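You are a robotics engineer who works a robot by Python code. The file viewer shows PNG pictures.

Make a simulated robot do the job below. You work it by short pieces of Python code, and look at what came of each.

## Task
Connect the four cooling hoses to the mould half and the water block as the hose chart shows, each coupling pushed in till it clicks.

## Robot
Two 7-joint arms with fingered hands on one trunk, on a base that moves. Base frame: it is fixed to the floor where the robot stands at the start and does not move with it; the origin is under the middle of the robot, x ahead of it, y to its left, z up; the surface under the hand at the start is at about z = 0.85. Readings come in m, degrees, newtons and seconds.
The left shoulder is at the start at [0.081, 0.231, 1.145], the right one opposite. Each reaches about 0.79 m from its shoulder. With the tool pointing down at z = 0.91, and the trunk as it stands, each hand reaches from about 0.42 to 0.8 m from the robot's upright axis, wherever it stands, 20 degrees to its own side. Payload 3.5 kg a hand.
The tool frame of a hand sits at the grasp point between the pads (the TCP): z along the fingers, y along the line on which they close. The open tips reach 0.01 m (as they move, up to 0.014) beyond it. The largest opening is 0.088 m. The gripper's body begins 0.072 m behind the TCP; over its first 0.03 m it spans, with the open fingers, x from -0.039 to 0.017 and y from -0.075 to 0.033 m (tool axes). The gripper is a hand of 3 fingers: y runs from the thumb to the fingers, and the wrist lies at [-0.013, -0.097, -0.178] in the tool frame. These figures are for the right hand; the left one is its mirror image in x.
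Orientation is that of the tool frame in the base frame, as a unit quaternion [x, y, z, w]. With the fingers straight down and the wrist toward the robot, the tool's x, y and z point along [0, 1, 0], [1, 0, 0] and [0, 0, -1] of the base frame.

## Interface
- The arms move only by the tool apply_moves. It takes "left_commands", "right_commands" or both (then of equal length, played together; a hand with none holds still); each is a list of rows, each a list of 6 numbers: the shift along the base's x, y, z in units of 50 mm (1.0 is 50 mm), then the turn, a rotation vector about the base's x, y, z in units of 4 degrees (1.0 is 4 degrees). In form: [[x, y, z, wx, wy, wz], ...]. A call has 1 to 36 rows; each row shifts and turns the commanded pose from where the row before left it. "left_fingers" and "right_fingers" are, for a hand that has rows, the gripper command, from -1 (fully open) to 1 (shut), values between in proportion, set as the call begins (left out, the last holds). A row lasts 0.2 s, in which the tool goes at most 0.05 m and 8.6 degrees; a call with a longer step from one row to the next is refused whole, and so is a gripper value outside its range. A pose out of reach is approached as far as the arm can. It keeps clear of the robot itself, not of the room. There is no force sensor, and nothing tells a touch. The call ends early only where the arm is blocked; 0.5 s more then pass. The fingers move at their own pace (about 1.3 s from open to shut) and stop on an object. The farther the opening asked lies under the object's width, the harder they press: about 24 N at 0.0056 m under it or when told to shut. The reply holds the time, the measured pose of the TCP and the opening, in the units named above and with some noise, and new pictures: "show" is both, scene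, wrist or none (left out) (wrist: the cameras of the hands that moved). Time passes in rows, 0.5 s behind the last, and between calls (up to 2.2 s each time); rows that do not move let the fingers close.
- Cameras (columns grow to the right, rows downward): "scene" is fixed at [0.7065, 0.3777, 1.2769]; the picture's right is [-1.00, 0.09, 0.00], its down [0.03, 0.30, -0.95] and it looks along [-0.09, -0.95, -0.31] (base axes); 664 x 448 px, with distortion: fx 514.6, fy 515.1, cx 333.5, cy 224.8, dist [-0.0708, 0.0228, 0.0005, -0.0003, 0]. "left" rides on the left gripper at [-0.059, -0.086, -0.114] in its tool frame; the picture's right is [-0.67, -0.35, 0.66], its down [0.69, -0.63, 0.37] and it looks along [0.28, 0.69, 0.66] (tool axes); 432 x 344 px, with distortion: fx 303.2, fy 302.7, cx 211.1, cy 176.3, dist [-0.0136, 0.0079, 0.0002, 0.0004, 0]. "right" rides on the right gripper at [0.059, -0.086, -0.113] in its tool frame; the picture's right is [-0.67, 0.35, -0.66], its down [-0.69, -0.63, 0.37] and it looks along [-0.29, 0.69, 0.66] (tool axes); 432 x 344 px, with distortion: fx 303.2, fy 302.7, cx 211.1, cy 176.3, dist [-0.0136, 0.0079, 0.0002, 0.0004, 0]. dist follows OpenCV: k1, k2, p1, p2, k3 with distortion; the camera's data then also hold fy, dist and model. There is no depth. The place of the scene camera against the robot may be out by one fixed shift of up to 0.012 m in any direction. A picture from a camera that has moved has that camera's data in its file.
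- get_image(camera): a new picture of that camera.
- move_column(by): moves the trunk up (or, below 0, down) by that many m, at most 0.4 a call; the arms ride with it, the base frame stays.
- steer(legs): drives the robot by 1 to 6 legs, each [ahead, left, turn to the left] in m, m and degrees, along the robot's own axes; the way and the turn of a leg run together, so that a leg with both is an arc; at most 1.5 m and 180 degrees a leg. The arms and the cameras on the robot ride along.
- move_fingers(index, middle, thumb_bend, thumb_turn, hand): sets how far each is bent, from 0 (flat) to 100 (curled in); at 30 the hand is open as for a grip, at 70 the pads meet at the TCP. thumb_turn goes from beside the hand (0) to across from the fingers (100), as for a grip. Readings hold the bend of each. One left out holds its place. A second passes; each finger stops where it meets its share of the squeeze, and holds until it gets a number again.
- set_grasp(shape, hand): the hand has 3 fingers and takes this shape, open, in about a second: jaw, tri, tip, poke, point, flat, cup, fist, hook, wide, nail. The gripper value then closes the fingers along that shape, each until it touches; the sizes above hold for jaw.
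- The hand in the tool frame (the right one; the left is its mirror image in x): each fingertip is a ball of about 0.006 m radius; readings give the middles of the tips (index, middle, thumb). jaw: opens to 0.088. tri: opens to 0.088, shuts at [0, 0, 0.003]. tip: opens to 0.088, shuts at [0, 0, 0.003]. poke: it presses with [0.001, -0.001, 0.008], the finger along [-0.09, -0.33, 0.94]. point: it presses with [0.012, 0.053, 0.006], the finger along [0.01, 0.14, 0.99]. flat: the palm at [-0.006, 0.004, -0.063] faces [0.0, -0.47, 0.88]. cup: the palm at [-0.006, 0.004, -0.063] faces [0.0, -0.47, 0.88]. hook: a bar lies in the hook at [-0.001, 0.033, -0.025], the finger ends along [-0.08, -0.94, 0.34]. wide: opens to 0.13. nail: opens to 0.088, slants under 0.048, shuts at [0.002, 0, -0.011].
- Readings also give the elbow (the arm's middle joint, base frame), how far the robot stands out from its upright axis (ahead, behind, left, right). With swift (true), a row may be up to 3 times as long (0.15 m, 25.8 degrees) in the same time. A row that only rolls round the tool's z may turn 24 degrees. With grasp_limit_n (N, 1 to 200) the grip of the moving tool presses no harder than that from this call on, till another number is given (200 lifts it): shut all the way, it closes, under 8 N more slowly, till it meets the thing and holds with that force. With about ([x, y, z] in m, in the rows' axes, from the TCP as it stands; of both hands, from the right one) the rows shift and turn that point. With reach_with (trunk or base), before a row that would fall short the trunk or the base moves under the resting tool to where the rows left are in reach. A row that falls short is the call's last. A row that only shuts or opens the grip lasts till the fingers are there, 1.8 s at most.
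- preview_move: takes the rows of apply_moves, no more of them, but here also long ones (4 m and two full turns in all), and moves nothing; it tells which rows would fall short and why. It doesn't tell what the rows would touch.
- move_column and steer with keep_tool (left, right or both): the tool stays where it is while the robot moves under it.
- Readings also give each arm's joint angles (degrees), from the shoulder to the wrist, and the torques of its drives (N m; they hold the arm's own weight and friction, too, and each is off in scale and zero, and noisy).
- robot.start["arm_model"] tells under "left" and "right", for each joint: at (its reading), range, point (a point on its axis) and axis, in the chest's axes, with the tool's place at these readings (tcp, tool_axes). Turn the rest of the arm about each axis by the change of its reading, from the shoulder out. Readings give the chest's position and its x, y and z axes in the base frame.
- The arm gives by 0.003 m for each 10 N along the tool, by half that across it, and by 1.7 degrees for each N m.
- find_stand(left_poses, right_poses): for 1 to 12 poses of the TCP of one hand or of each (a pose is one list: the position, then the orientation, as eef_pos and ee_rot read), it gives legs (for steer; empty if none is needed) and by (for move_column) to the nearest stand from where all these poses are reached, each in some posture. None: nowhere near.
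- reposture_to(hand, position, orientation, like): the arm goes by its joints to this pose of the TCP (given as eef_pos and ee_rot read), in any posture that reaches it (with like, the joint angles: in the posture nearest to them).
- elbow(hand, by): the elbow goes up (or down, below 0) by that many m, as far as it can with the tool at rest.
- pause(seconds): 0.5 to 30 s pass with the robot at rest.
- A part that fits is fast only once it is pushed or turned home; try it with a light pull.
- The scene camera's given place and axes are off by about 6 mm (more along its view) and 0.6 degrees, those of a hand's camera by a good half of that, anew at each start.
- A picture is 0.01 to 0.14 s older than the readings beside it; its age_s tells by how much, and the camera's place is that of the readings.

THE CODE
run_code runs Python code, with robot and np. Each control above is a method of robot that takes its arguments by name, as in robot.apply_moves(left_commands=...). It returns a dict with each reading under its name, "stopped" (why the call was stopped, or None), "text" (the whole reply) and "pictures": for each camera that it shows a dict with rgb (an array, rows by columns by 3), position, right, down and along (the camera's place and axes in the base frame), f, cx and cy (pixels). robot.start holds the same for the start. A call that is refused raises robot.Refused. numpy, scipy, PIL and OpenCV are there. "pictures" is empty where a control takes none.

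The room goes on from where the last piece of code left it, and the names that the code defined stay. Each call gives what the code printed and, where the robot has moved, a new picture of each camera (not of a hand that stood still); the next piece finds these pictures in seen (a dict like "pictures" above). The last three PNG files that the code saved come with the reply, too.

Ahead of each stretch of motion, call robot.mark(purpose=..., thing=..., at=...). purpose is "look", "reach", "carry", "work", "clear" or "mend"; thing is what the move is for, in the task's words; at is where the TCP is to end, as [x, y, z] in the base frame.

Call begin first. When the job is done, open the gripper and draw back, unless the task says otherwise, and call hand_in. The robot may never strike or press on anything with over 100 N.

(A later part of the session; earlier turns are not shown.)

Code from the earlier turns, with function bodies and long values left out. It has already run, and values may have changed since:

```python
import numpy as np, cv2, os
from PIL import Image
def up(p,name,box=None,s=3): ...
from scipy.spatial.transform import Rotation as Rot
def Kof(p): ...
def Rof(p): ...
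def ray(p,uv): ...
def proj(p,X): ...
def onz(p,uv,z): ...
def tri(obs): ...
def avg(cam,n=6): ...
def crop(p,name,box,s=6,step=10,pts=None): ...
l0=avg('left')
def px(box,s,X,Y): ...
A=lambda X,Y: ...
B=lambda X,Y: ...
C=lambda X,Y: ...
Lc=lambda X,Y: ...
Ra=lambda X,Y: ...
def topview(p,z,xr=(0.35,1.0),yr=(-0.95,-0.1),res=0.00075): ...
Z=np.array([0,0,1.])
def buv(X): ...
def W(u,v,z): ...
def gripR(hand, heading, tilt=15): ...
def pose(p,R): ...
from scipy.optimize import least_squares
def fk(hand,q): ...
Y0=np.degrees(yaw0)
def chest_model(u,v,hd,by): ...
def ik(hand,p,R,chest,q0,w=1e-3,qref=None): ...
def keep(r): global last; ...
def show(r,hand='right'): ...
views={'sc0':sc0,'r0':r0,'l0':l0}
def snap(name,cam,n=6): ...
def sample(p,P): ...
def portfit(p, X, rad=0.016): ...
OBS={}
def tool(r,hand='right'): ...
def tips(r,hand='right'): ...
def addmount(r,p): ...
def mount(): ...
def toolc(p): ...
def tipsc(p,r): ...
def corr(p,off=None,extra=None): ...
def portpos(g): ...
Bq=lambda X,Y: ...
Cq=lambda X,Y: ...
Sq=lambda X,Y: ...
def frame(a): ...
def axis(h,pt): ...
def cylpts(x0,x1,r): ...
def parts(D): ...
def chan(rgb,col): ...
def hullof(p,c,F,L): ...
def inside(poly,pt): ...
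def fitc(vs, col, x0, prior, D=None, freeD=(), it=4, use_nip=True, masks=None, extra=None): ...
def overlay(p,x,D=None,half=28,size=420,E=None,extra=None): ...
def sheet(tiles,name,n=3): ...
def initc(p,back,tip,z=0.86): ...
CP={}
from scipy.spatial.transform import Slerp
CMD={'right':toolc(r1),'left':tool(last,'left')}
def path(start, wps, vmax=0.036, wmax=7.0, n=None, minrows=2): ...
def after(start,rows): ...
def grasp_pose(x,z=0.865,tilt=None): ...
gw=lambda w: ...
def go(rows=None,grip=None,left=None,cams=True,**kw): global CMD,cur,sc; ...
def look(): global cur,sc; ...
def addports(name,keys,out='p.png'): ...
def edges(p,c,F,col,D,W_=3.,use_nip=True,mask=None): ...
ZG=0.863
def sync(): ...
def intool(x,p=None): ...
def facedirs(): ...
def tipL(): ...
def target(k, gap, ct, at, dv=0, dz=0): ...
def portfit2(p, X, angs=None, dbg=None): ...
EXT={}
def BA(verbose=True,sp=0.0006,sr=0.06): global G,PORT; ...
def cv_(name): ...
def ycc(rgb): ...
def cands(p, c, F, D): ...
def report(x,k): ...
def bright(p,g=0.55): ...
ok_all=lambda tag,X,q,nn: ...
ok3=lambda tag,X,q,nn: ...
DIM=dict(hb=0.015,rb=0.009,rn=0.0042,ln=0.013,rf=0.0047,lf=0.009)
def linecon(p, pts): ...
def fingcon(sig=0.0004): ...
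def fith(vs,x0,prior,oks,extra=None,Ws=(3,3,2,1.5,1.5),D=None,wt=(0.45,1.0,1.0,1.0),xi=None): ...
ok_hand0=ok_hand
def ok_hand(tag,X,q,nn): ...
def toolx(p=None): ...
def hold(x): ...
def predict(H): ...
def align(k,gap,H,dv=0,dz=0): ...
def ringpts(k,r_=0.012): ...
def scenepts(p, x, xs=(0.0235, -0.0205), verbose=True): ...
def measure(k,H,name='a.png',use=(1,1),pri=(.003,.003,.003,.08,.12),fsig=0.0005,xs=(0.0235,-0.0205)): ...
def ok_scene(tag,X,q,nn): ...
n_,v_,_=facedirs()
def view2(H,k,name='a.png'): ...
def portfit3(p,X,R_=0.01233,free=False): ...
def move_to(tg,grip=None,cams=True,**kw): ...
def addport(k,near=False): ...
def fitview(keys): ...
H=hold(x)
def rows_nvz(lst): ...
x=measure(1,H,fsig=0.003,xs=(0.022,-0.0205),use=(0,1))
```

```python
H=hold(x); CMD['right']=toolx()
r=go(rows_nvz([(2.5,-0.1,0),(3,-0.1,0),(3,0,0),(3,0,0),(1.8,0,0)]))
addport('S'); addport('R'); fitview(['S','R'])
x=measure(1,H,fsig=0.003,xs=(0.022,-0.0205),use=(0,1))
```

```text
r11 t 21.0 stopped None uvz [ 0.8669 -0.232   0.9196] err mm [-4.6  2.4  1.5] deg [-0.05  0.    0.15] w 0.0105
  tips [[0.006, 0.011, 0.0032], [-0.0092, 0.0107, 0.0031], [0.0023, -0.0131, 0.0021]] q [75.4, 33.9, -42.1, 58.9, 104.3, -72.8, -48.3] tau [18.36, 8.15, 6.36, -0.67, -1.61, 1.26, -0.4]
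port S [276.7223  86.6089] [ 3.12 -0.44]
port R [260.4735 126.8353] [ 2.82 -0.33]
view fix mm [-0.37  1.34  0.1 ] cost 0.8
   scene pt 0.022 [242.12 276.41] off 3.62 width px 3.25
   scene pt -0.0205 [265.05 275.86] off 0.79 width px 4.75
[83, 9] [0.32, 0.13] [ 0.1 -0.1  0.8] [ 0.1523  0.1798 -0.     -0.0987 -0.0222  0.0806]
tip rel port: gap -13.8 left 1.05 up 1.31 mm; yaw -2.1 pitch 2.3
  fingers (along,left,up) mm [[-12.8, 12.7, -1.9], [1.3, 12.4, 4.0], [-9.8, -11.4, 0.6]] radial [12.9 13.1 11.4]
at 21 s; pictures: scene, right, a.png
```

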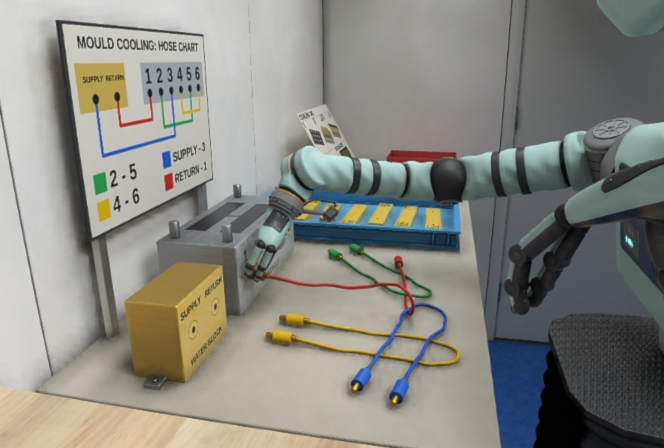

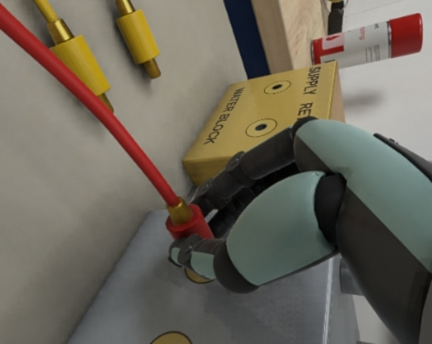

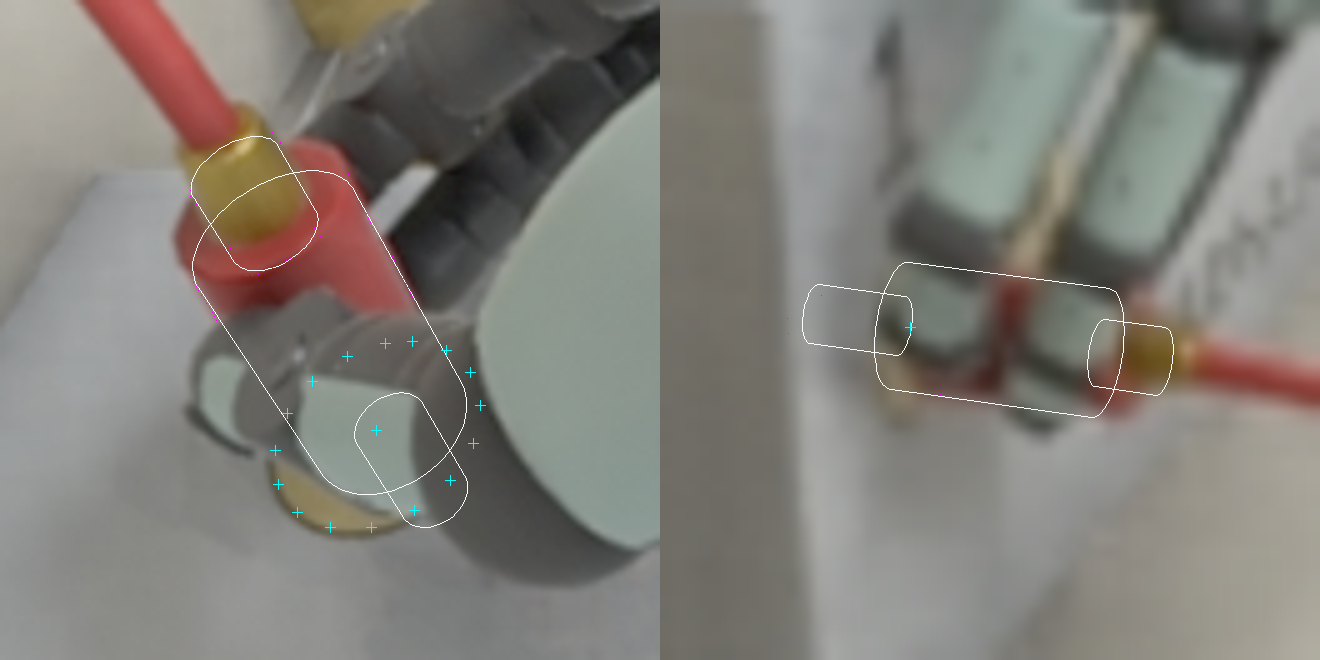

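```python
def jac(r):
    q=r['right_joint angles']; cR=np.array(r['chest axes']).T; J=[]; p0_=fk('right',q)[0]
    for i in range(7):
        q2=np.array(q,float); q2[i]+=0.01; J.append(cR@(fk('right',q2)[0]-p0_)/np.radians(0.01))
    return np.array(J)
def force(r,r0):
    w=np.array([.5,.5,.7,.7,3,3,3]); J=jac(r); d=np.array(r['right_joint torques'])-np.array(r0['right_joint torques'])
    F=np.linalg.lstsq(J*w[:,None],d*w,rcond=None)[0]; n,v,_=facedirs(); return np.round([F@n,F@v,F[2]],1)
for nm in ['r7','r10','r11']: print(nm,force(views[nm]['r'],views['r9']['r']))
def depthfit(k,name='a.png',rng=np.arange(2,15.1,1.)):
    # coupling on the port's axis: search its depth, then refine
    n,v,yd=facedirs(); vs=[cv_(cur['name']),cv_(sc['name'])]; best=None; Yi=ycc(vs[0]['rgb']); gy,gx=np.gradient(cv2.GaussianBlur(Yi,(0,0),1.0),axis=(0,1))
    for d in rng:
        c=PORT[k]+n*(d*1e-3-tipL()); E=[e for e in cands(vs[0],c,frame(n),DIM) if ok_hand0(e[0],e[1],e[3],e[2])]
        q=np.array([e[3] for e in E]); nn=np.array([e[2] for e in E]); ii=np.round(q).astype(int)
        sc_=np.sqrt(np.linalg.norm(gx[ii[:,1],ii[:,0]]*nn[:,:1]+gy[ii[:,1],ii[:,0]]*nn[:,1:],axis=1)).mean()
        if best is None or sc_>best[0]: best=(sc_,d,c)
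    x0=np.r_[best[2],np.radians(yd),0]
    def ex(x):
        a=axis(x[3],x[4]); P=x[:3]+a*((PORT[k]-x[:3])@n)/(a@n)-PORT[k]; return [P@v/0.0004,P[2]/0.0004]
    oks=lambda tag,X,q,nn: tag=='fer' and X[0]<-DIM['hb']-0.003 and abs(nn[1])>0.8
    x,i=fith(vs,x0,np.array([.003,.003,.003,.05,.05]),[ok_hand,oks],extra=ex); print('search',best[1],i['n'],i['med']); report(x,k)
    sheet([overlay(bright(vs[0]),x,half=66,size=660,E=i['E'][0],extra=ringpts(k)),overlay(bright(vs[1],.7),x,half=26,size=660,E=i['E'][1],extra=[PORT[k]])],name,2)
    return x
x=depthfit(1)
```

```text
r7 [ 7.  -2.3  0.2]
r10 [ 1.1 -0.8 -0.2]
r11 [13.4 -2.4 -0.3]
search 8.0 [127, 7] [0.29, 0.21]
tip rel port: gap -9.2 left 0.05 up 0.30 mm; yaw -2.7 pitch -0.3
  fingers (along,left,up) mm [[-8.2, 13.5, -2.7], [5.5, 13.4, 3.8], [-5.1, -10.5, -0.0]] radial [13.8 13.9 10.5]
at 21 s; pictures: a.png
```

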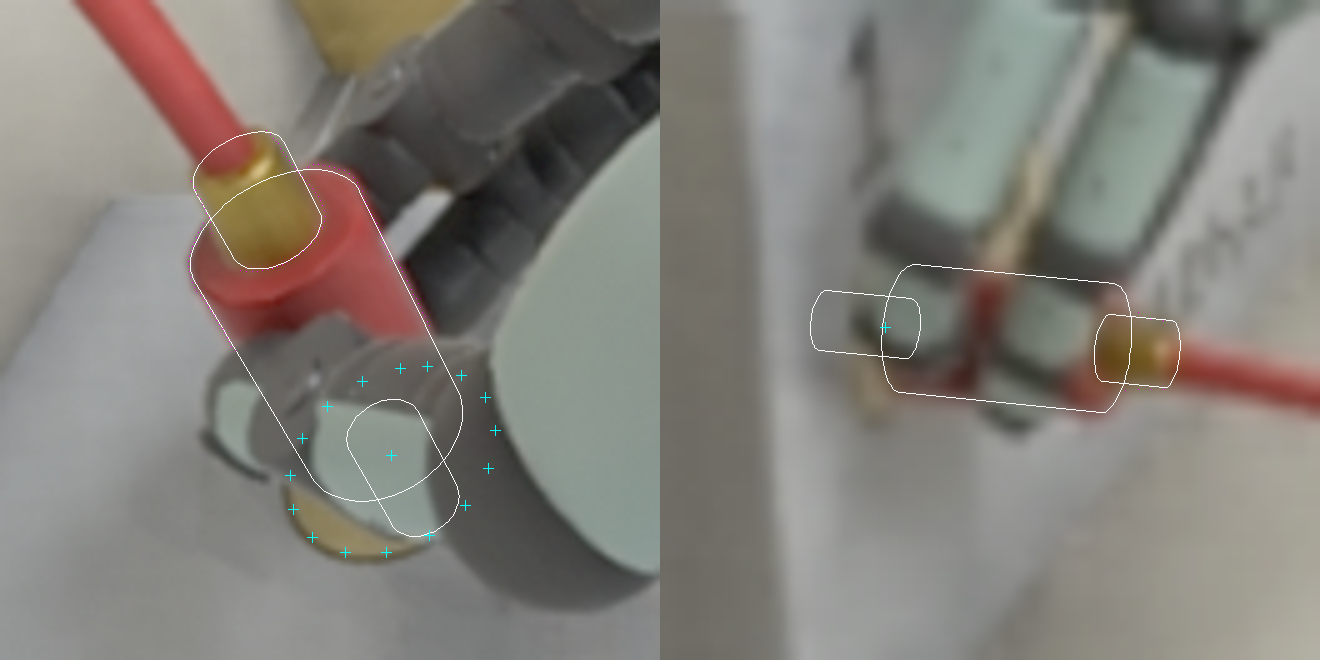

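```python
CMDsave=CMD['right']
r=go(rows_nvz([(2,-0.5,-0.2),(2,-0.4,-0.2),(2,-0.3,-0.1)]))
print('force',force(last,views['r9']['r']))
addport('S'); addport('R'); fitview(['S','R'])
x=depthfit(1)
```

```text
r12 t 22.0 stopped None uvz [ 0.8718 -0.2318  0.9201] err mm [-5.8  3.8  2.5] deg [0.2  0.04 0.28] w 0.0106
  tips [[0.006, 0.011, 0.0032], [-0.0092, 0.0107, 0.0031], [0.0019, -0.0138, 0.0018]] q [76.2, 32.9, -41.7, 56.2, 104.8, -73.1, -50.0] tau [18.37, 9.52, 6.31, -0.95, -2.05, 1.63, -0.48]
force [17.5 -2.8 -0.8]
port S [275.5001  82.6678] [3.56 0.8 ]
port R [258.868  122.2907] [3.24 0.65]
view fix mm [-1.16  1.43 -0.21] cost 4.0
search 13.0 [129, 7] [0.25, 0.12]
tip rel port: gap -13.2 left 0.08 up 0.20 mm; yaw -1.5 pitch -0.4
  fingers (along,left,up) mm [[-7.1, 14.5, -2.1], [6.6, 14.0, 4.4], [-4.2, -10.4, 0.9]] radial [14.6 14.7 10.4]
at 22 s; pictures: scene, right, a.png
```

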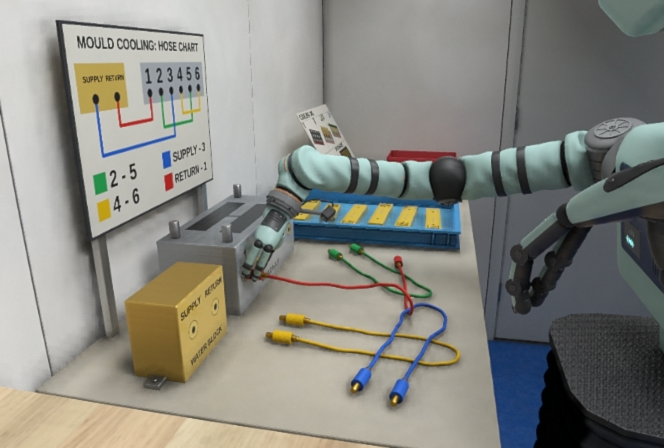

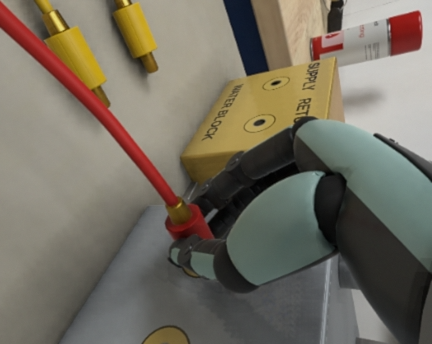

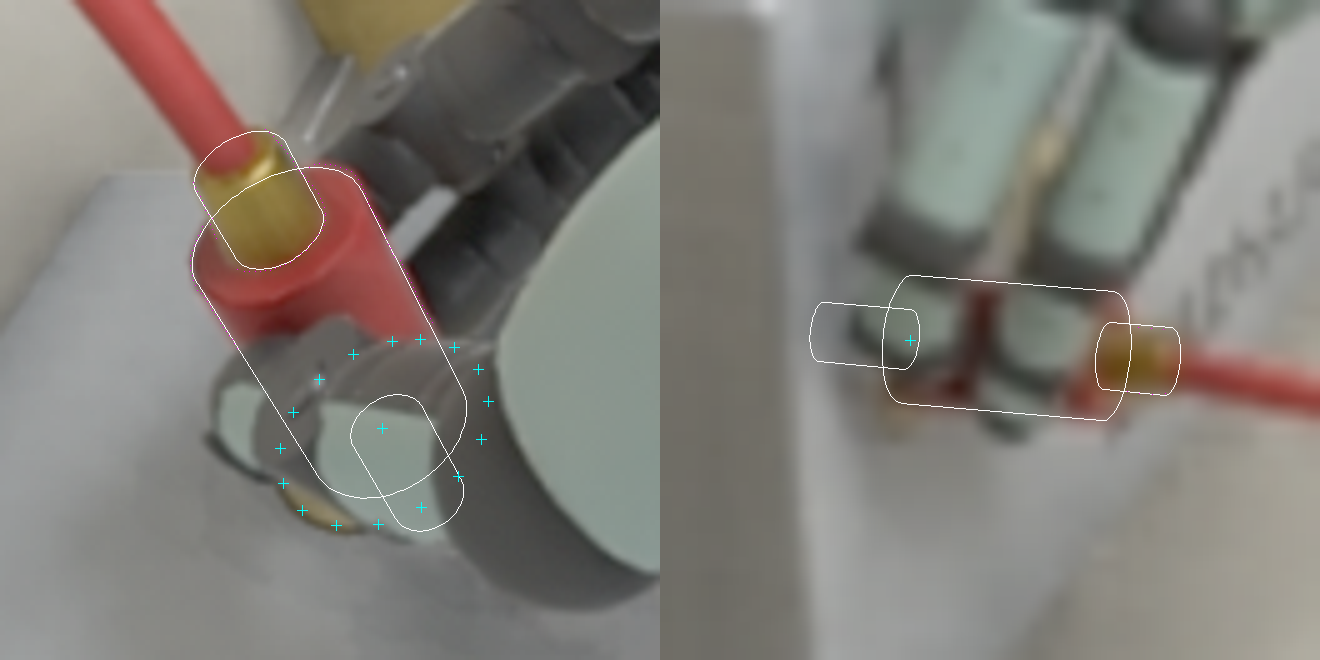

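```python
robot.mark(purpose='work',thing='red hose coupling in port 1, light pull',at=list(map(float,CMD['right'][0]-n_*0.013)))
r=go(rows_nvz([(-4.5,0.6,0.3),(-4.5,0.6,0.2),(-4,0,0)]))
print('force',force(last,views['r9']['r']))
addport('S'); addport('R'); fitview(['S','R'])
x=depthfit(1)
```

```text
r13 t 22.9 stopped None uvz [ 0.8686 -0.2345  0.917 ] err mm [ 4.1 -0.1 -1.1] deg [ 0.06 -0.27 -0.19] w 0.0099
  tips [[0.0048, 0.0109, 0.0041], [-0.0092, 0.0107, 0.0031], [-0.0014, -0.0136, 0.0025]] q [74.6, 35.0, -42.1, 61.9, 103.3, -72.3, -46.5] tau [12.69, 3.02, 2.89, 3.3, 1.14, -0.6, 0.38]
force [-10.2   0.1  -2.5]
port S [277.7945  84.0617] [-0.56 -0.42]
port R [261.7158 124.3902] [-0.24 -0.56]
view fix mm [ 0.27 -0.07 -0.27] cost 1.4
search 12.0 [118, 7] [0.23, 0.09]
tip rel port: gap -12.5 left 0.34 up 0.40 mm; yaw 0.5 pitch 1.6
  fingers (along,left,up) mm [[-7.6, 12.6, -4.5], [4.8, 11.8, 1.9], [-3.8, -12.1, -0.5]] radial [13.4 12.  12.1]
at 23 s; pictures: scene, right, left, a.png
```

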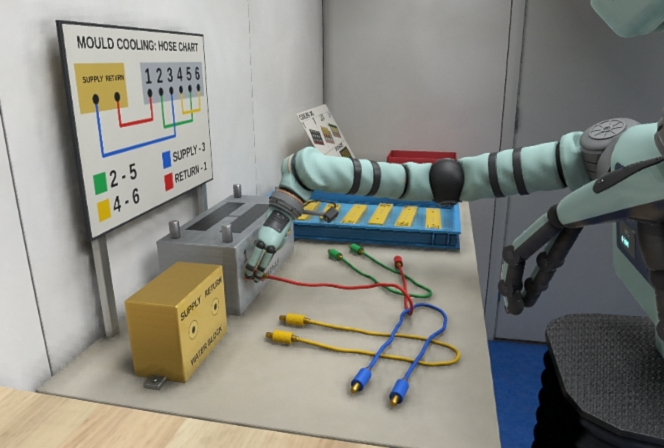

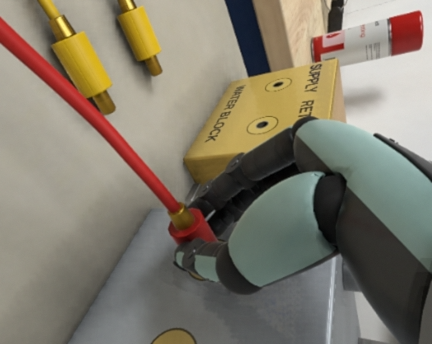

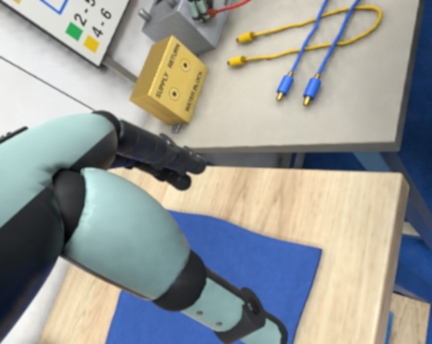

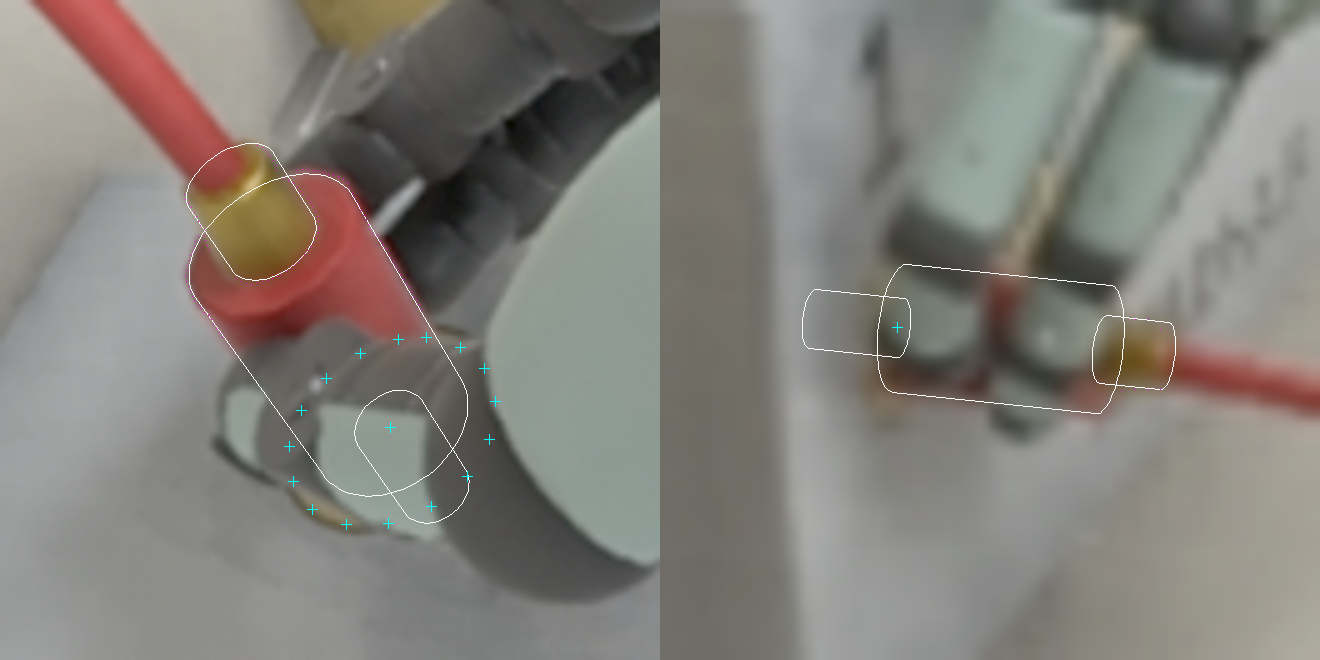

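```python
def gpose(x): return grasp_pose(x,ZG)
CMD['right']=(toolx()[0]-0.003*n_,toolx()[1]); p_,R_=CMD['right']; gp,gR=gpose(CP['G1'])
up1=p_+[0,0,0.04]-0.015*n_
rows=[[0]*6]+path(CMD['right'],[(up1,R_),(gp+[0,0,0.137],gR)],vmax=0.036)
print(len(rows),robot.preview_move(right_commands=rows)['text'])
robot.mark(purpose='clear',thing='red hose coupling in port 1',at=list(map(float,gp+[0,0,0.137])))
r=go(rows,grip=gw(0.036))
```

```text
13 every row is in reach
right fingertips at the last pose, as now bent (base frame): [[0.604, -0.698, 0.995], [0.61, -0.71, 1.001], [0.585, -0.714, 0.999]]
r14 t 27.6 stopped None uvz [ 0.7779 -0.4974  0.9996] err mm [-1.3  0.1 -0.4] deg [0.26 0.32 0.45] w 0.0361
  tips [[0.005, 0.0242, 0.002], [-0.0105, 0.0237, 0.0023], [0.0002, -0.0245, 0.0025]] q [59.5, 78.1, -35.0, 93.0, 104.3, -71.2, -6.3] tau [11.06, 7.71, 6.25, 0.16, 0.0, 0.28, 0.05]
at 28 s; pictures: scene, right
```

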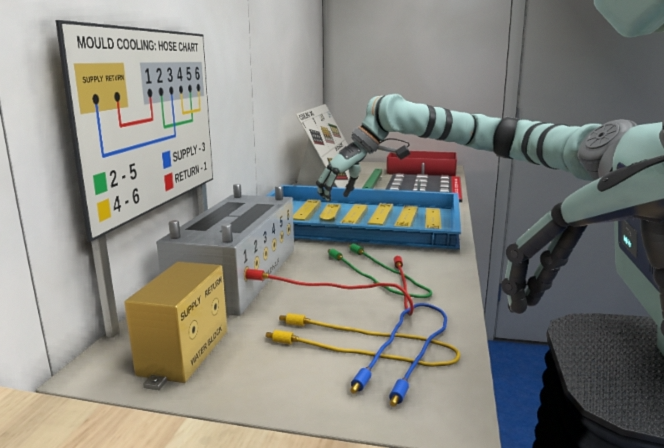

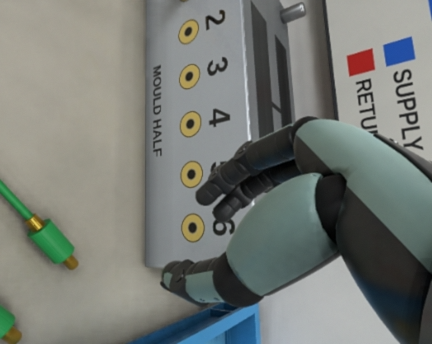

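```python
for k in [2,3,4,6]: addport(k)
for nm in ['r9','r10']: pass
Fp=BA()
def lying(n,col,extra_views=(),name='a.png',x0=None,half=40,ok=None):
    vs=[cv_(cur['name'])]+[cv_(v) for v in extra_views]; x0=(CP[n] if x0 is None else x0).copy(); x0[2]=0.8608; x0[4]=0
    ok1=ok_all if ok is None else ok
    x,i=fith(vs,x0,np.array([.006,.006,.0004,.2,.01]),[lambda tag,X,q,nn:tag!='rim' and ok1(tag,X,q,nn)]+[lambda tag,X,q,nn:tag!='rim' and ok_all(tag,X,q,nn)]*len(extra_views),Ws=(5,4,3,2,1.5),wt=(.5,.5,.5,.5))
    print(n,buv(x[:3]),'heading',round(np.degrees(x[3])-Y0,1),i['n'],i['med'],'moved mm',np.round(buv(x[:3]-CP[n][:3])*1e3,1)); CP[n]=x
    sheet([overlay(vs[0],x,half=half,size=500,E=i['E'][0]),overlay(corr(sc),x,half=22,size=500)],name,2); return x
lying('G1','green',['r1'])
robot.mark(purpose='reach',thing='green hose coupling',at=list(map(float,gpose(CP['G1'])[0])))
r=keep(robot.move_column(by=-0.1)); CMD['right']=(CMD['right'][0]-[0,0,0.1],CMD['right'][1]); look(); print(r['text'])
```

```text
port 2 [187.8122  31.2829] [ 0.83 -0.01]
port 3 [188.7412  76.0105] [ 0.95 -0.09]
port 4 [189.7495 123.516 ] [ 0.96 -0.15]
port 6 [192.0857 227.3093] [ 0.96 -0.2 ]
scene [ 2.9587 -0.6409  9.2284] [0.1894 0.0122 0.4777] sd [2.2 1.9 2.3]
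right [ 0.9693  0.2169 -1.8014] [-0.0228  0.1574  0.2835] sd [0.6 0.8 0.8]
left [0.0395 0.1287 4.0878] [-0.1826 -0.0339 -0.0543] sd [1.5 1.4 1. ]
G [-0.0048  0.8889 -0.236   0.0519  0.9167  0.8889 -0.0291 -0.103   0.9167] yaw -0.2725317593132209 sd mm [2.04 0.81 0.73 0.1  0.82 0.81 0.98 0.88 0.83]
rms ports 0.04046697179538588 max 0.09920324190170506 free 0.28575885802466516 known [-0.1361  0.5678  0.0782 -0.3823 -0.7579 -0.4222 -0.0398  0.5788] cost 32.07735582024776
{'r2': [-0.1, -0.0, -0.1], 'r3': [-0.3, -0.5, -0.1], 'r4': [0.1, 0.3, 0.1], 'r5': [0.6, -1.2, 0.3], 'r6': [-0.5, 0.6, 0.0], 'r7': [0.2, -0.7, 0.2], 'r8': [1.2, 0.1, 0.6], 'r9': [-0.9, -0.2, -0.8]}
G1 [ 0.7828 -0.5022  0.8608] heading -46.6 [172, 78] [0.13, 0.55] moved mm [ 0.1 -1.2  0.8]
r15 t 29.4 stopped None uvz [ 0.7776 -0.4969  0.9018] err mm [-1.6  0.6  1.8] deg [0.11 0.19 0.32] w 0.0361
  tips [[0.005, 0.0242, 0.002], [-0.0105, 0.0237, 0.0023], [0.0002, -0.0245, 0.0025]] q [58.7, 90.1, -25.6, 104.3, 108.3, -70.1, -1.6] tau [8.09, 8.77, 6.2, -0.86, 0.03, 0.23, 0.01]
time_s: 29.4
left_eef_pos: [0.5387, 0.0975, 0.9898]
left_ee_rot: [0.959, 0.281, -0.039, -0.023]
left_width: 0.0879
left_shape: jaw
left_bend: [30.0, 30.0, 30.0, 97.0]
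left_fingertips: [[-0.0049, 0.0487, 0.0018], [0.009, 0.0504, 0.0026], [0.0002, -0.0499, 0.0013]]
left_joint angles: [137.0, 147.3, -83.8, 131.0, 163.6, -109.5, 17.9]
left_joint torques: [-0.07, -4.86, 3.13, -2.03, 0.14, 0.29, -0.01]
left_elbow: [0.2953, 0.2984, 1.0187]
right_eef_pos: [0.595, -0.7064, 0.9033]
right_ee_rot: [0.5, 0.848, -0.088, 0.148]
right_width: 0.0361
right_shape: jaw
right_bend: [54.0, 53.0, 54.0, 100.0]
right_fingertips: [[0.005, 0.0242, 0.002], [-0.0105, 0.0237, 0.0023], [0.0002, -0.0245, 0.0025]]
right_joint angles: [58.7, 90.1, -25.6, 104.3, 108.3, -70.1, -1.6]
right_joint torques: [8.09, 8.77, 6.2, -0.86, 0.03, 0.23, 0.01]
right_elbow: [0.2072, -0.7471, 1.0216]
trunk travel left (down, up): [-0.1, 0.355]
robot x, y, heading: [0.1418, -0.1819, -18.3]
stands out: [0.637, 0.261, 0.57, 0.582]
chest position: [0.2059, -0.2046, 1.0091]
chest axes: [[0.8997, -0.2911, -0.3252], [0.3078, 0.9514, -0.0001], [0.3094, -0.1, 0.9457]]
the left hand was carried 0.025 m aside
at 29 s; pictures: scene, right, left, a.png
```

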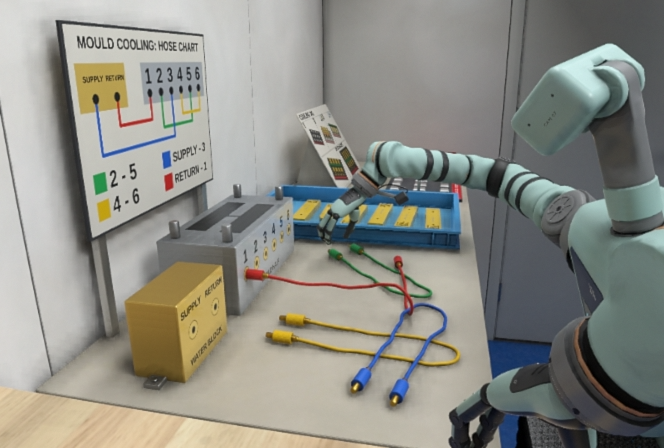

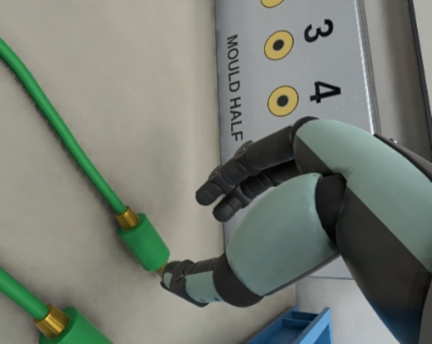

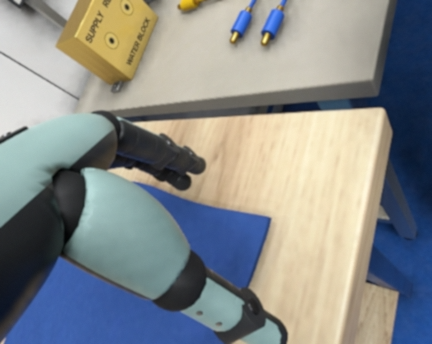

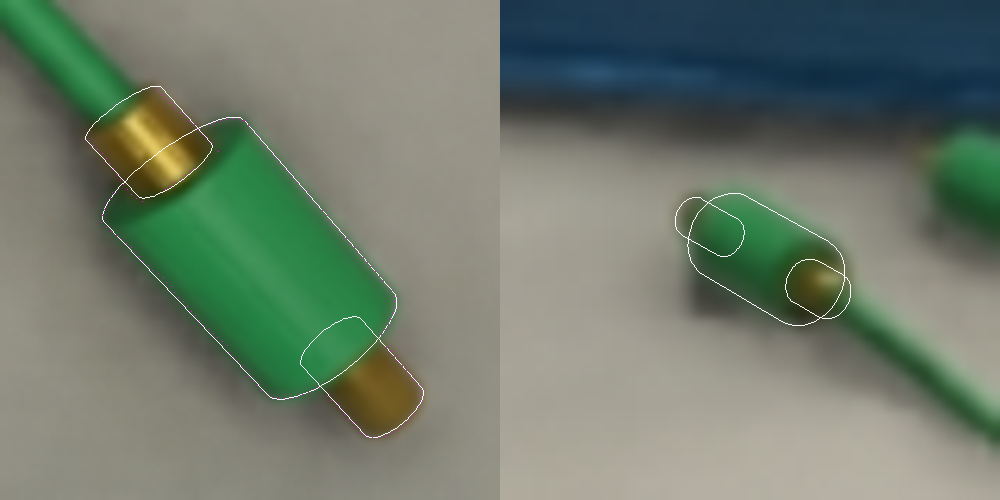

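```python
l2=snap('l2','left',3)
print('wood corner',tri([(corr(l0),(325,318)),(corr(l2),(383,108))]))
addport(3); addport(4); fitview([3,4])
okv=lambda tag,X,q,nn: ok_all(tag,X,q,nn) and not(q[0]>156 and q[1]>256)
x=lying('G1','green',['r14'],ok=okv,half=50)
gp,gR=gpose(x)
r=move_to((gp-[0,0,0.0005],gR),vmax=0.016)
print('tips z',tipsc(cur,last)[:,2],intool(x))
```

```text
wood corner (array([ 0.4636, -0.0056,  0.9004]), [0.0001, 0.0001])
port 3 [277.8201  44.6648] [ 0.25 -1.34]
port 4 [282.1196 100.5351] [ 0.18 -1.34]
view fix mm [ 1.07  0.03 -0.32] cost 0.6
G1 [ 0.7826 -0.5022  0.8612] heading -46.4 [170, 173] [0.26, 0.14] moved mm [-0.2 -0.   0.4]
r16 t 30.6 stopped None uvz [ 0.781  -0.4992  0.8624] err mm [ 1.8 -0.6 -0.1] deg [ 0.31 -0.31 -0.1 ] w 0.036
  tips [[0.0044, 0.0227, 0.0036], [-0.0105, 0.0237, 0.0023], [0.0002, -0.0245, 0.0025]] q [53.8, 88.7, -26.8, 105.9, 99.8, -63.9, 1.2] tau [6.73, 8.2, 5.06, -0.32, 0.08, 0.1, 0.04]
tips z [0.8577 0.864  0.8598] (array([-0.0027, -0.0009,  0.0022]), array([-0.9401,  0.0018,  0.3409]))
at 31 s; pictures: scene, right, a.png
```

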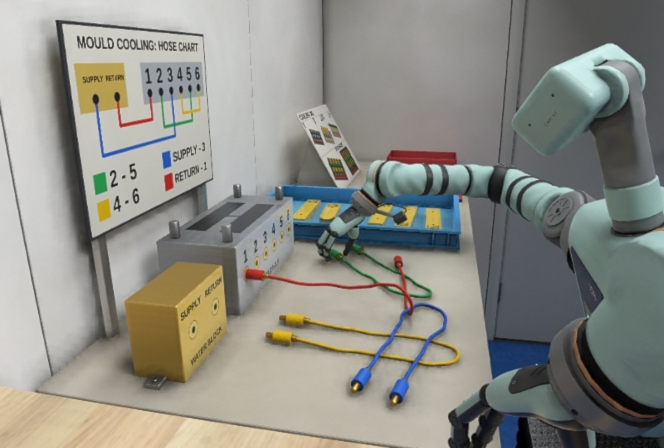

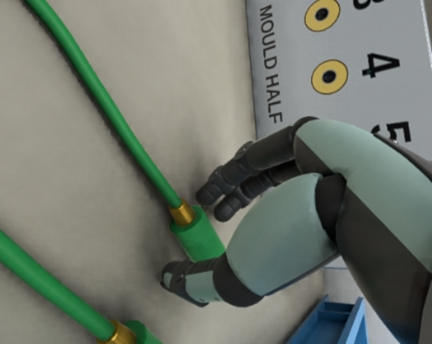

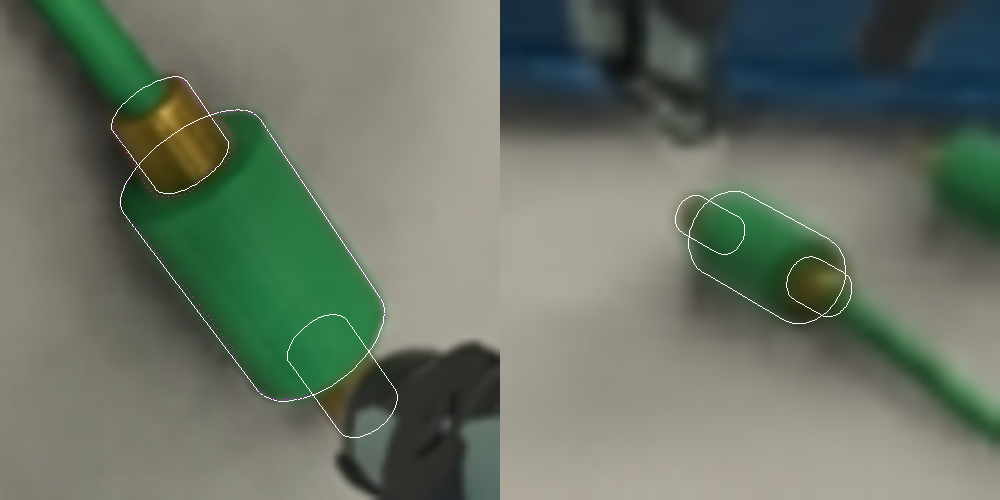

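```python
H0=(np.array([-0.0035,-0.0014,0.0045]),np.array([-0.908,0.055,0.415])/np.linalg.norm([-0.908,0.055,0.415]))
def carry(k,thing,H=None,via=None,gap=0.015,lift=0.045,top=0.06,run=True):
    H=H0 if H is None else H; n,v,_=facedirs()
    CMD['right']=toolx(); p_,R_=CMD['right']; tp,tR=target(k,gap,*H); mid=Slerp([0,1],Rot.from_matrix([R_,tR])); pre=tp-0.035*n+[0,0,0.008]
    if via is None: m=0.5*(p_+pre); m[2]=p_[2]+top+0.02; via=[m]
    wps=[(p_+[0,0,lift],R_)]+[(m,mid((i+1)/(len(via)+1)).as_matrix()) for i,m in enumerate(via)]+[(pre,tR)]
    rows=path(CMD['right'],wps,vmax=0.034); rows+=path((pre,tR),[(tp-0.015*n,tR)],n=1,minrows=1)+rows_nvz([(10,0,0),(5,0,0)])
    pv=robot.preview_move(right_commands=rows)['text']; print(len(rows),pv.split('\n')[0])
    if run and pv.startswith('every'):
        robot.mark(purpose='carry',thing=thing,at=list(map(float,tp))); return go(rows)
r=go([[0]*6],grip=1.0)
assert 0.008<last['right_width']<0.022
r=carry(2,'green hose coupling to port 2')
view2(H0,2)
```

```text
r17 t 32.1 stopped None uvz [ 0.7809 -0.4985  0.8627] err mm [1.7 0.1 0.2] deg [ 0.36 -0.37 -0.04] w 0.0109
  tips [[0.0051, 0.011, 0.0042], [-0.0091, 0.0104, 0.0037], [-0.0002, -0.0143, 0.0037]] q [53.9, 88.6, -26.7, 105.9, 99.8, -63.9, 1.2] tau [5.67, 8.79, 3.91, -0.45, 0.15, -0.41, 0.0]
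13 every row is in reach
r18 t 35.2 stopped None uvz [ 0.8397 -0.2854  0.9156] err mm [-1.3  0.7 -3.7] deg [-0.34  0.15 -0.15] w 0.0087
  tips [[0.0057, 0.0104, 0.0047], [-0.0087, 0.0112, 0.0028], [-0.0011, -0.014, 0.0025]] q [83.5, 56.0, -35.3, 88.4, 113.8, -86.1, -25.0] tau [13.48, 5.98, 6.03, 1.13, 0.03, 0.43, 0.07]
tip rel port: gap 16.3 left 0.57 up -3.78 mm; yaw -0.2 pitch -0.1
  fingers (along,left,up) mm [[-7.6, 12.2, -4.1], [4.7, 12.4, 3.7], [-3.7, -12.4, 0.9]] radial [12.9 12.9 12.4]
at 35 s; pictures: scene, right, a.png
```

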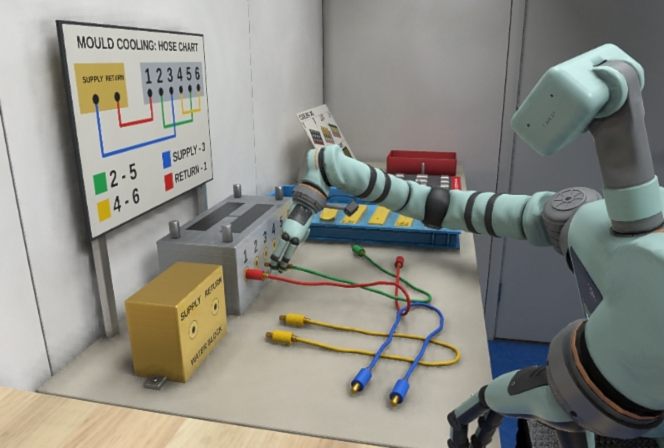

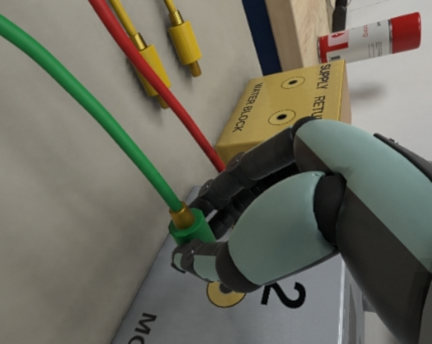

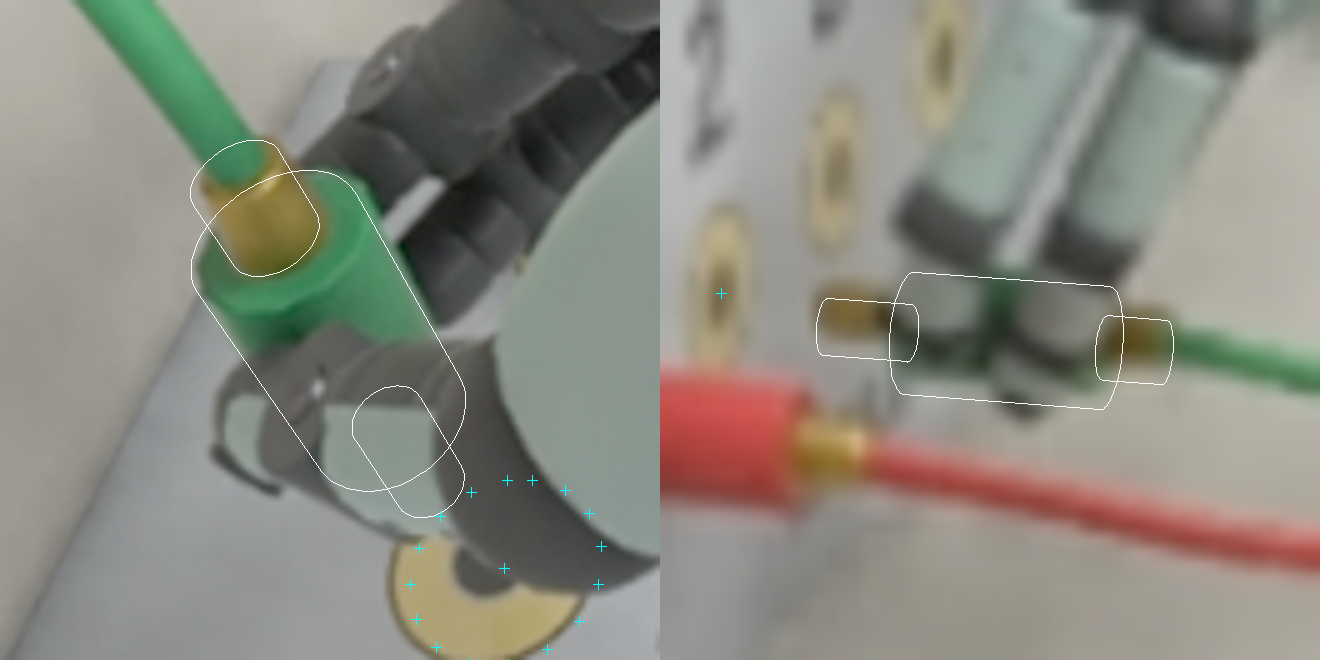

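```python
addport(2,True); addport('S'); addport('R'); fitview([2,'S','R'])
x=measure(2,H0,fsig=0.002,xs=(0.0235,-0.0205)); print(hold(x))
```

```text
port 2 [226.9068 285.7673] [ 0.68 -1.91] 51 0.042
port S [292.3894  81.9528] [ 2.23 -1.59]
port R [281.3095 116.5445] [ 1.69 -1.67]
view fix mm [ 1.33  0.56 -0.37] cost 3.3
   scene pt 0.0235 [266.51 264.14] off -0.54 width px 4.19
   scene pt -0.0205 [289.03 266.19] off -0.2 width px 4.39
[118, 22] [0.29, 0.14] [0.2 0.6 0.4 0.5] [ 0.2459  0.1366 -0.     -0.1764 -0.0669 -0.1677]
tip rel port: gap 15.1 left -0.64 up -1.62 mm; yaw -1.8 pitch -0.0
  fingers (along,left,up) mm [[-9.2, 12.3, -6.1], [3.1, 12.9, 1.5], [-4.6, -12.2, -1.2]] radial [13.8 12.9 12.2]
(array([-0.0042, -0.0015,  0.004 ]), array([-0.9098,  0.0258,  0.4143]))
at 35 s; pictures: a.png
```

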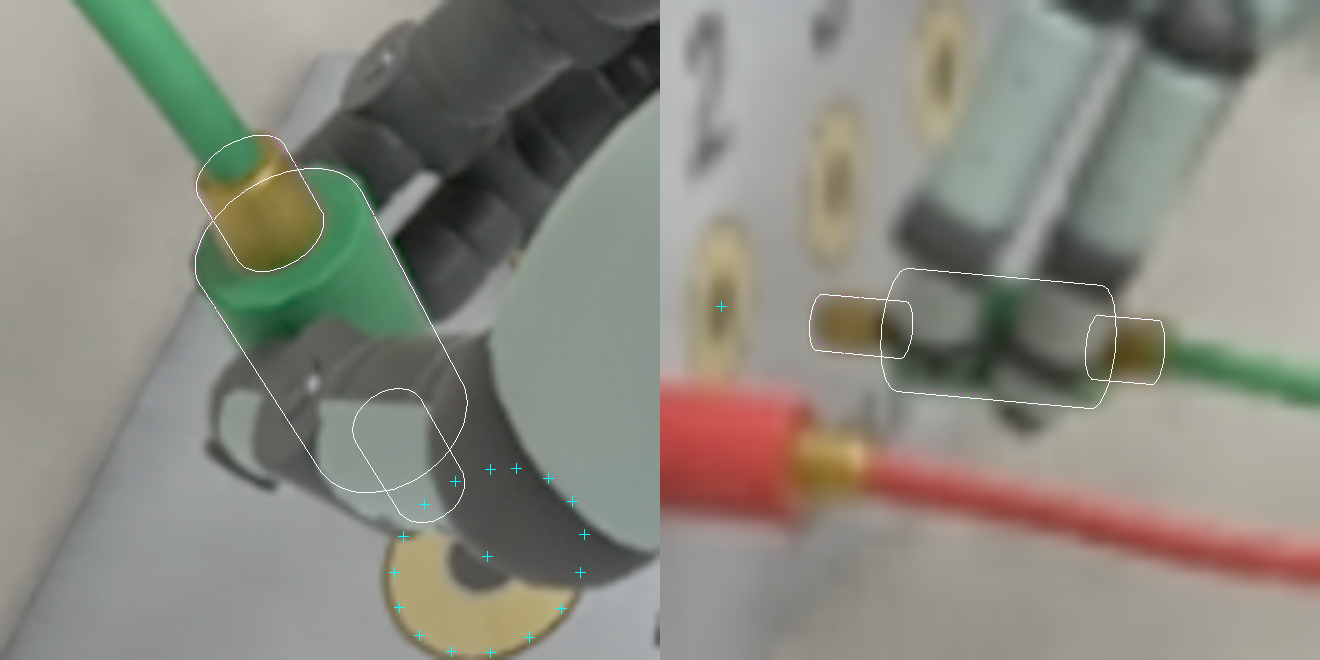

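```python
def near(k,H,gap=0.003,dv=0.0001,stroke=7):
    n,v,_=facedirs(); CMD['right']=toolx(); tp,tR=align(k,gap,H,dv=dv)
    rows=path(CMD['right'],[(tp-n*stroke*1e-3,tR)],minrows=1,n=1)+rows_nvz([(stroke*0.6,0,0),(stroke*0.4,0,0)])
    return go(rows)
H=hold(x); r=near(2,H)
addport(2,True); addport('S'); addport('R'); fitview([2,'S','R'])
x=measure(2,H,fsig=0.002,xs=(0.0235,-0.0205)); print(hold(x))
```

```text
r19 t 36.2 stopped None uvz [ 0.853  -0.2873  0.918 ] err mm [ 0.5 -1.3 -0.6] deg [-0.12  0.15  0.14] w 0.0088
  tips [[0.0053, 0.0116, 0.0043], [-0.0089, 0.0094, 0.0031], [0.0, -0.0145, 0.0033]] q [85.0, 54.1, -35.2, 83.4, 115.8, -87.8, -29.3] tau [14.2, 5.27, 5.73, 1.37, 0.08, 0.44, 0.09]
port 2 [216.3971 275.4186] [-1.43 -0.95] 36 0.032
port S [290.2416  80.1652] [-2.51 -0.96]
port R [277.898  112.5716] [-2.51 -1.07]
view fix mm [ 1.2  -1.05 -0.21] cost 3.1
   scene pt 0.0235 [260.11 262.48] off -0.15 width px 3.82
   scene pt -0.0205 [282.53 264.73] off 0.48 width px 4.16
[119, 19] [0.3, 0.15] [ 0.1  0.6  1.5 -2.1] [ 0.3897  0.1414  0.     -0.2146 -0.1569 -0.2032]
tip rel port: gap 2.4 left -0.94 up 0.66 mm; yaw -1.7 pitch 0.6
  fingers (along,left,up) mm [[-8.8, 12.0, -5.2], [3.8, 9.9, 1.7], [-4.2, -14.1, -1.9]] radial [13.  10.  14.2]
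(array([-0.0047, -0.0015,  0.0045]), array([-0.9151, -0.0064,  0.4032]))
at 36 s; pictures: scene, right, a.png
```

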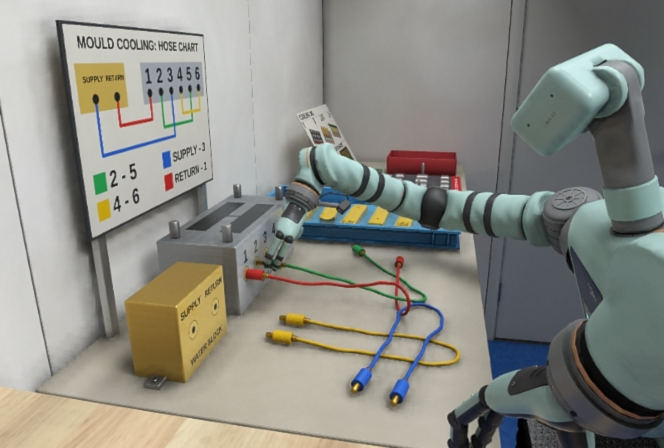

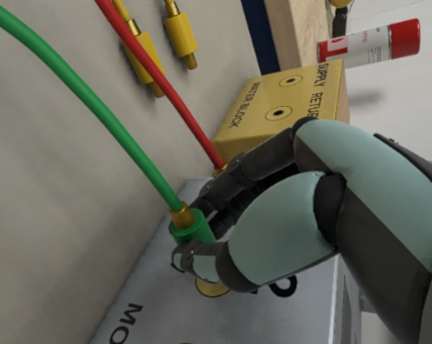

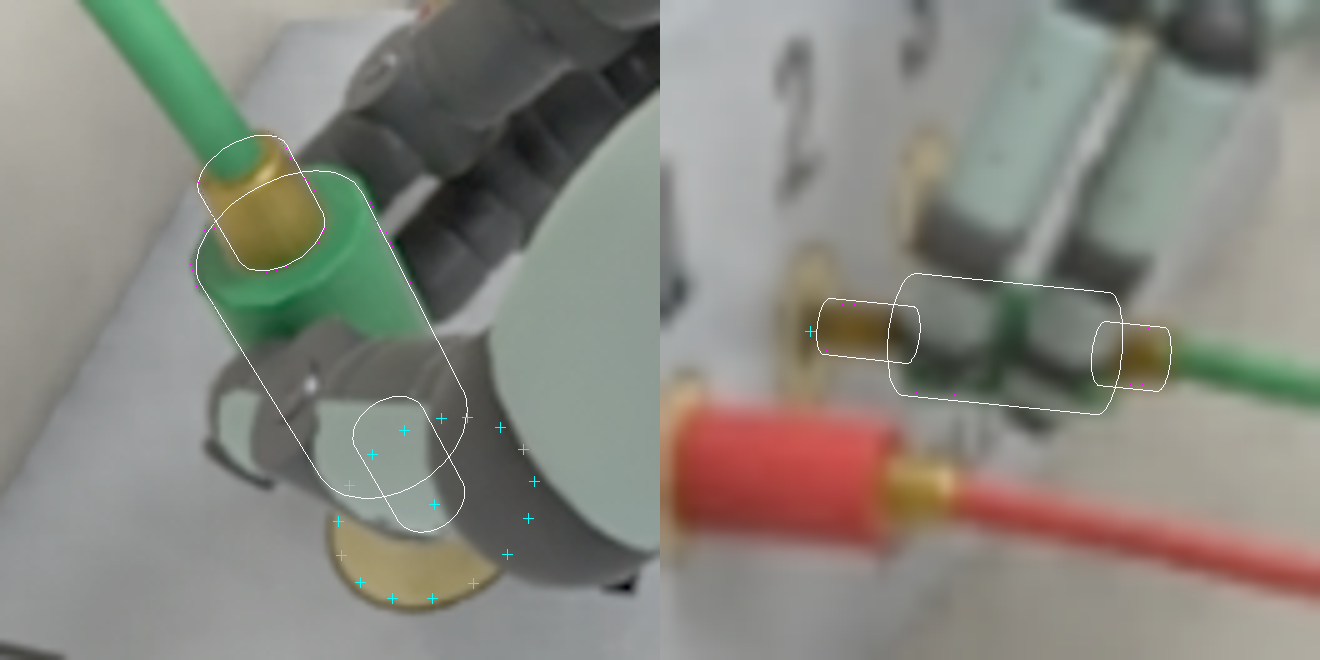

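```python
a_=crop(bright(views['r18']),None,(155,190,230,255),9,step=5); b_=crop(bright(views['r19']),None,(155,190,230,255),9,step=5)
Image.fromarray(np.hstack([a_,b_])).save('b.png')
def inframe(p,t,R,t2,R2):
    # the view p, carried along with the tool from pose (t,R) to pose (t2,R2)
    M=R2@R.T; q=dict(p); q['position']=t2+M@(p['position']-t)
    for k in ['right','down','along']: q[k]=M@p[k]
    return q
def joint(k,H,names,name='a.png',xs=(0.0235,-0.0205),use=(1,1)):
    t2,R2=toolx(); vs=[];oks=[];wt=[];lcs=[]; x0=predict(H)
    for nm in names:
        t,R=toolx(views[nm]); h=inframe(cv_(nm),t,R,t2,R2); s_=inframe(cv_('sc'+nm[1:]),t,R,t2,R2)
        vs+=[h,s_]; oks+=[ok_hand,ok_scene]; wt+=[0.45,0.7]
        sp=scenepts(s_,x0,xs,verbose=False); lcs.append(linecon(s_,[(q,sg) for q,sg,u_ in zip(sp,(0.12,0.15),use) if u_]))
    ex=lambda x:sum([l(x) for l in lcs],[])
    x,i=fith(vs,x0,np.array([.003,.003,.003,.08,.12]),oks,extra=ex,wt=wt); print(i['n'],i['med'],np.round(ex(x),1)); report(x,k); print('  hold',hold(x))
    if name: sheet([overlay(bright(vs[-2]),x,half=45,size=660,E=i['E'][-2]),overlay(bright(vs[-1],.7),x,half=26,size=660,E=i['E'][-1],extra=[PORT[k]])],name,2)
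    return x
for nms in (['r18'],['r19']): joint(2,H,nms,None)
x=joint(2,H,['r18','r19'])
```

```text
[117, 22] [0.29, 0.14] [0.1 0.7]
tip rel port: gap 3.0 left -0.07 up 0.52 mm; yaw 0.2 pitch -0.2
  fingers (along,left,up) mm [[-7.7, 12.3, -5.5], [4.7, 9.8, 1.5], [-4.0, -13.9, -2.2]] radial [13.4  9.9 14.1]
  hold (array([-0.0042, -0.0015,  0.0041]), array([-0.9095,  0.0258,  0.4148]))
[119, 19] [0.31, 0.22] [-0.   0.6]
tip rel port: gap 2.5 left -0.63 up 0.76 mm; yaw -1.2 pitch 0.7
  fingers (along,left,up) mm [[-8.6, 11.9, -5.2], [3.9, 9.8, 1.6], [-4.2, -14.1, -2.0]] radial [13.   9.9 14.3]
  hold (array([-0.0046, -0.0014,  0.0044]), array([-0.9158,  0.0016,  0.4016]))
[116, 22, 120, 18] [0.29, 0.21, 0.27, 0.21] [ 0.8 -0.5 -0.7  1.9]
tip rel port: gap 2.7 left -0.32 up 0.66 mm; yaw -0.5 pitch 0.3
  fingers (along,left,up) mm [[-8.1, 12.1, -5.4], [4.3, 9.8, 1.5], [-4.1, -14.0, -2.1]] radial [13.2  9.9 14.2]
  hold (array([-0.0044, -0.0015,  0.0043]), array([-0.9129,  0.0147,  0.4078]))
at 36 s; pictures: b.png, a.png
```

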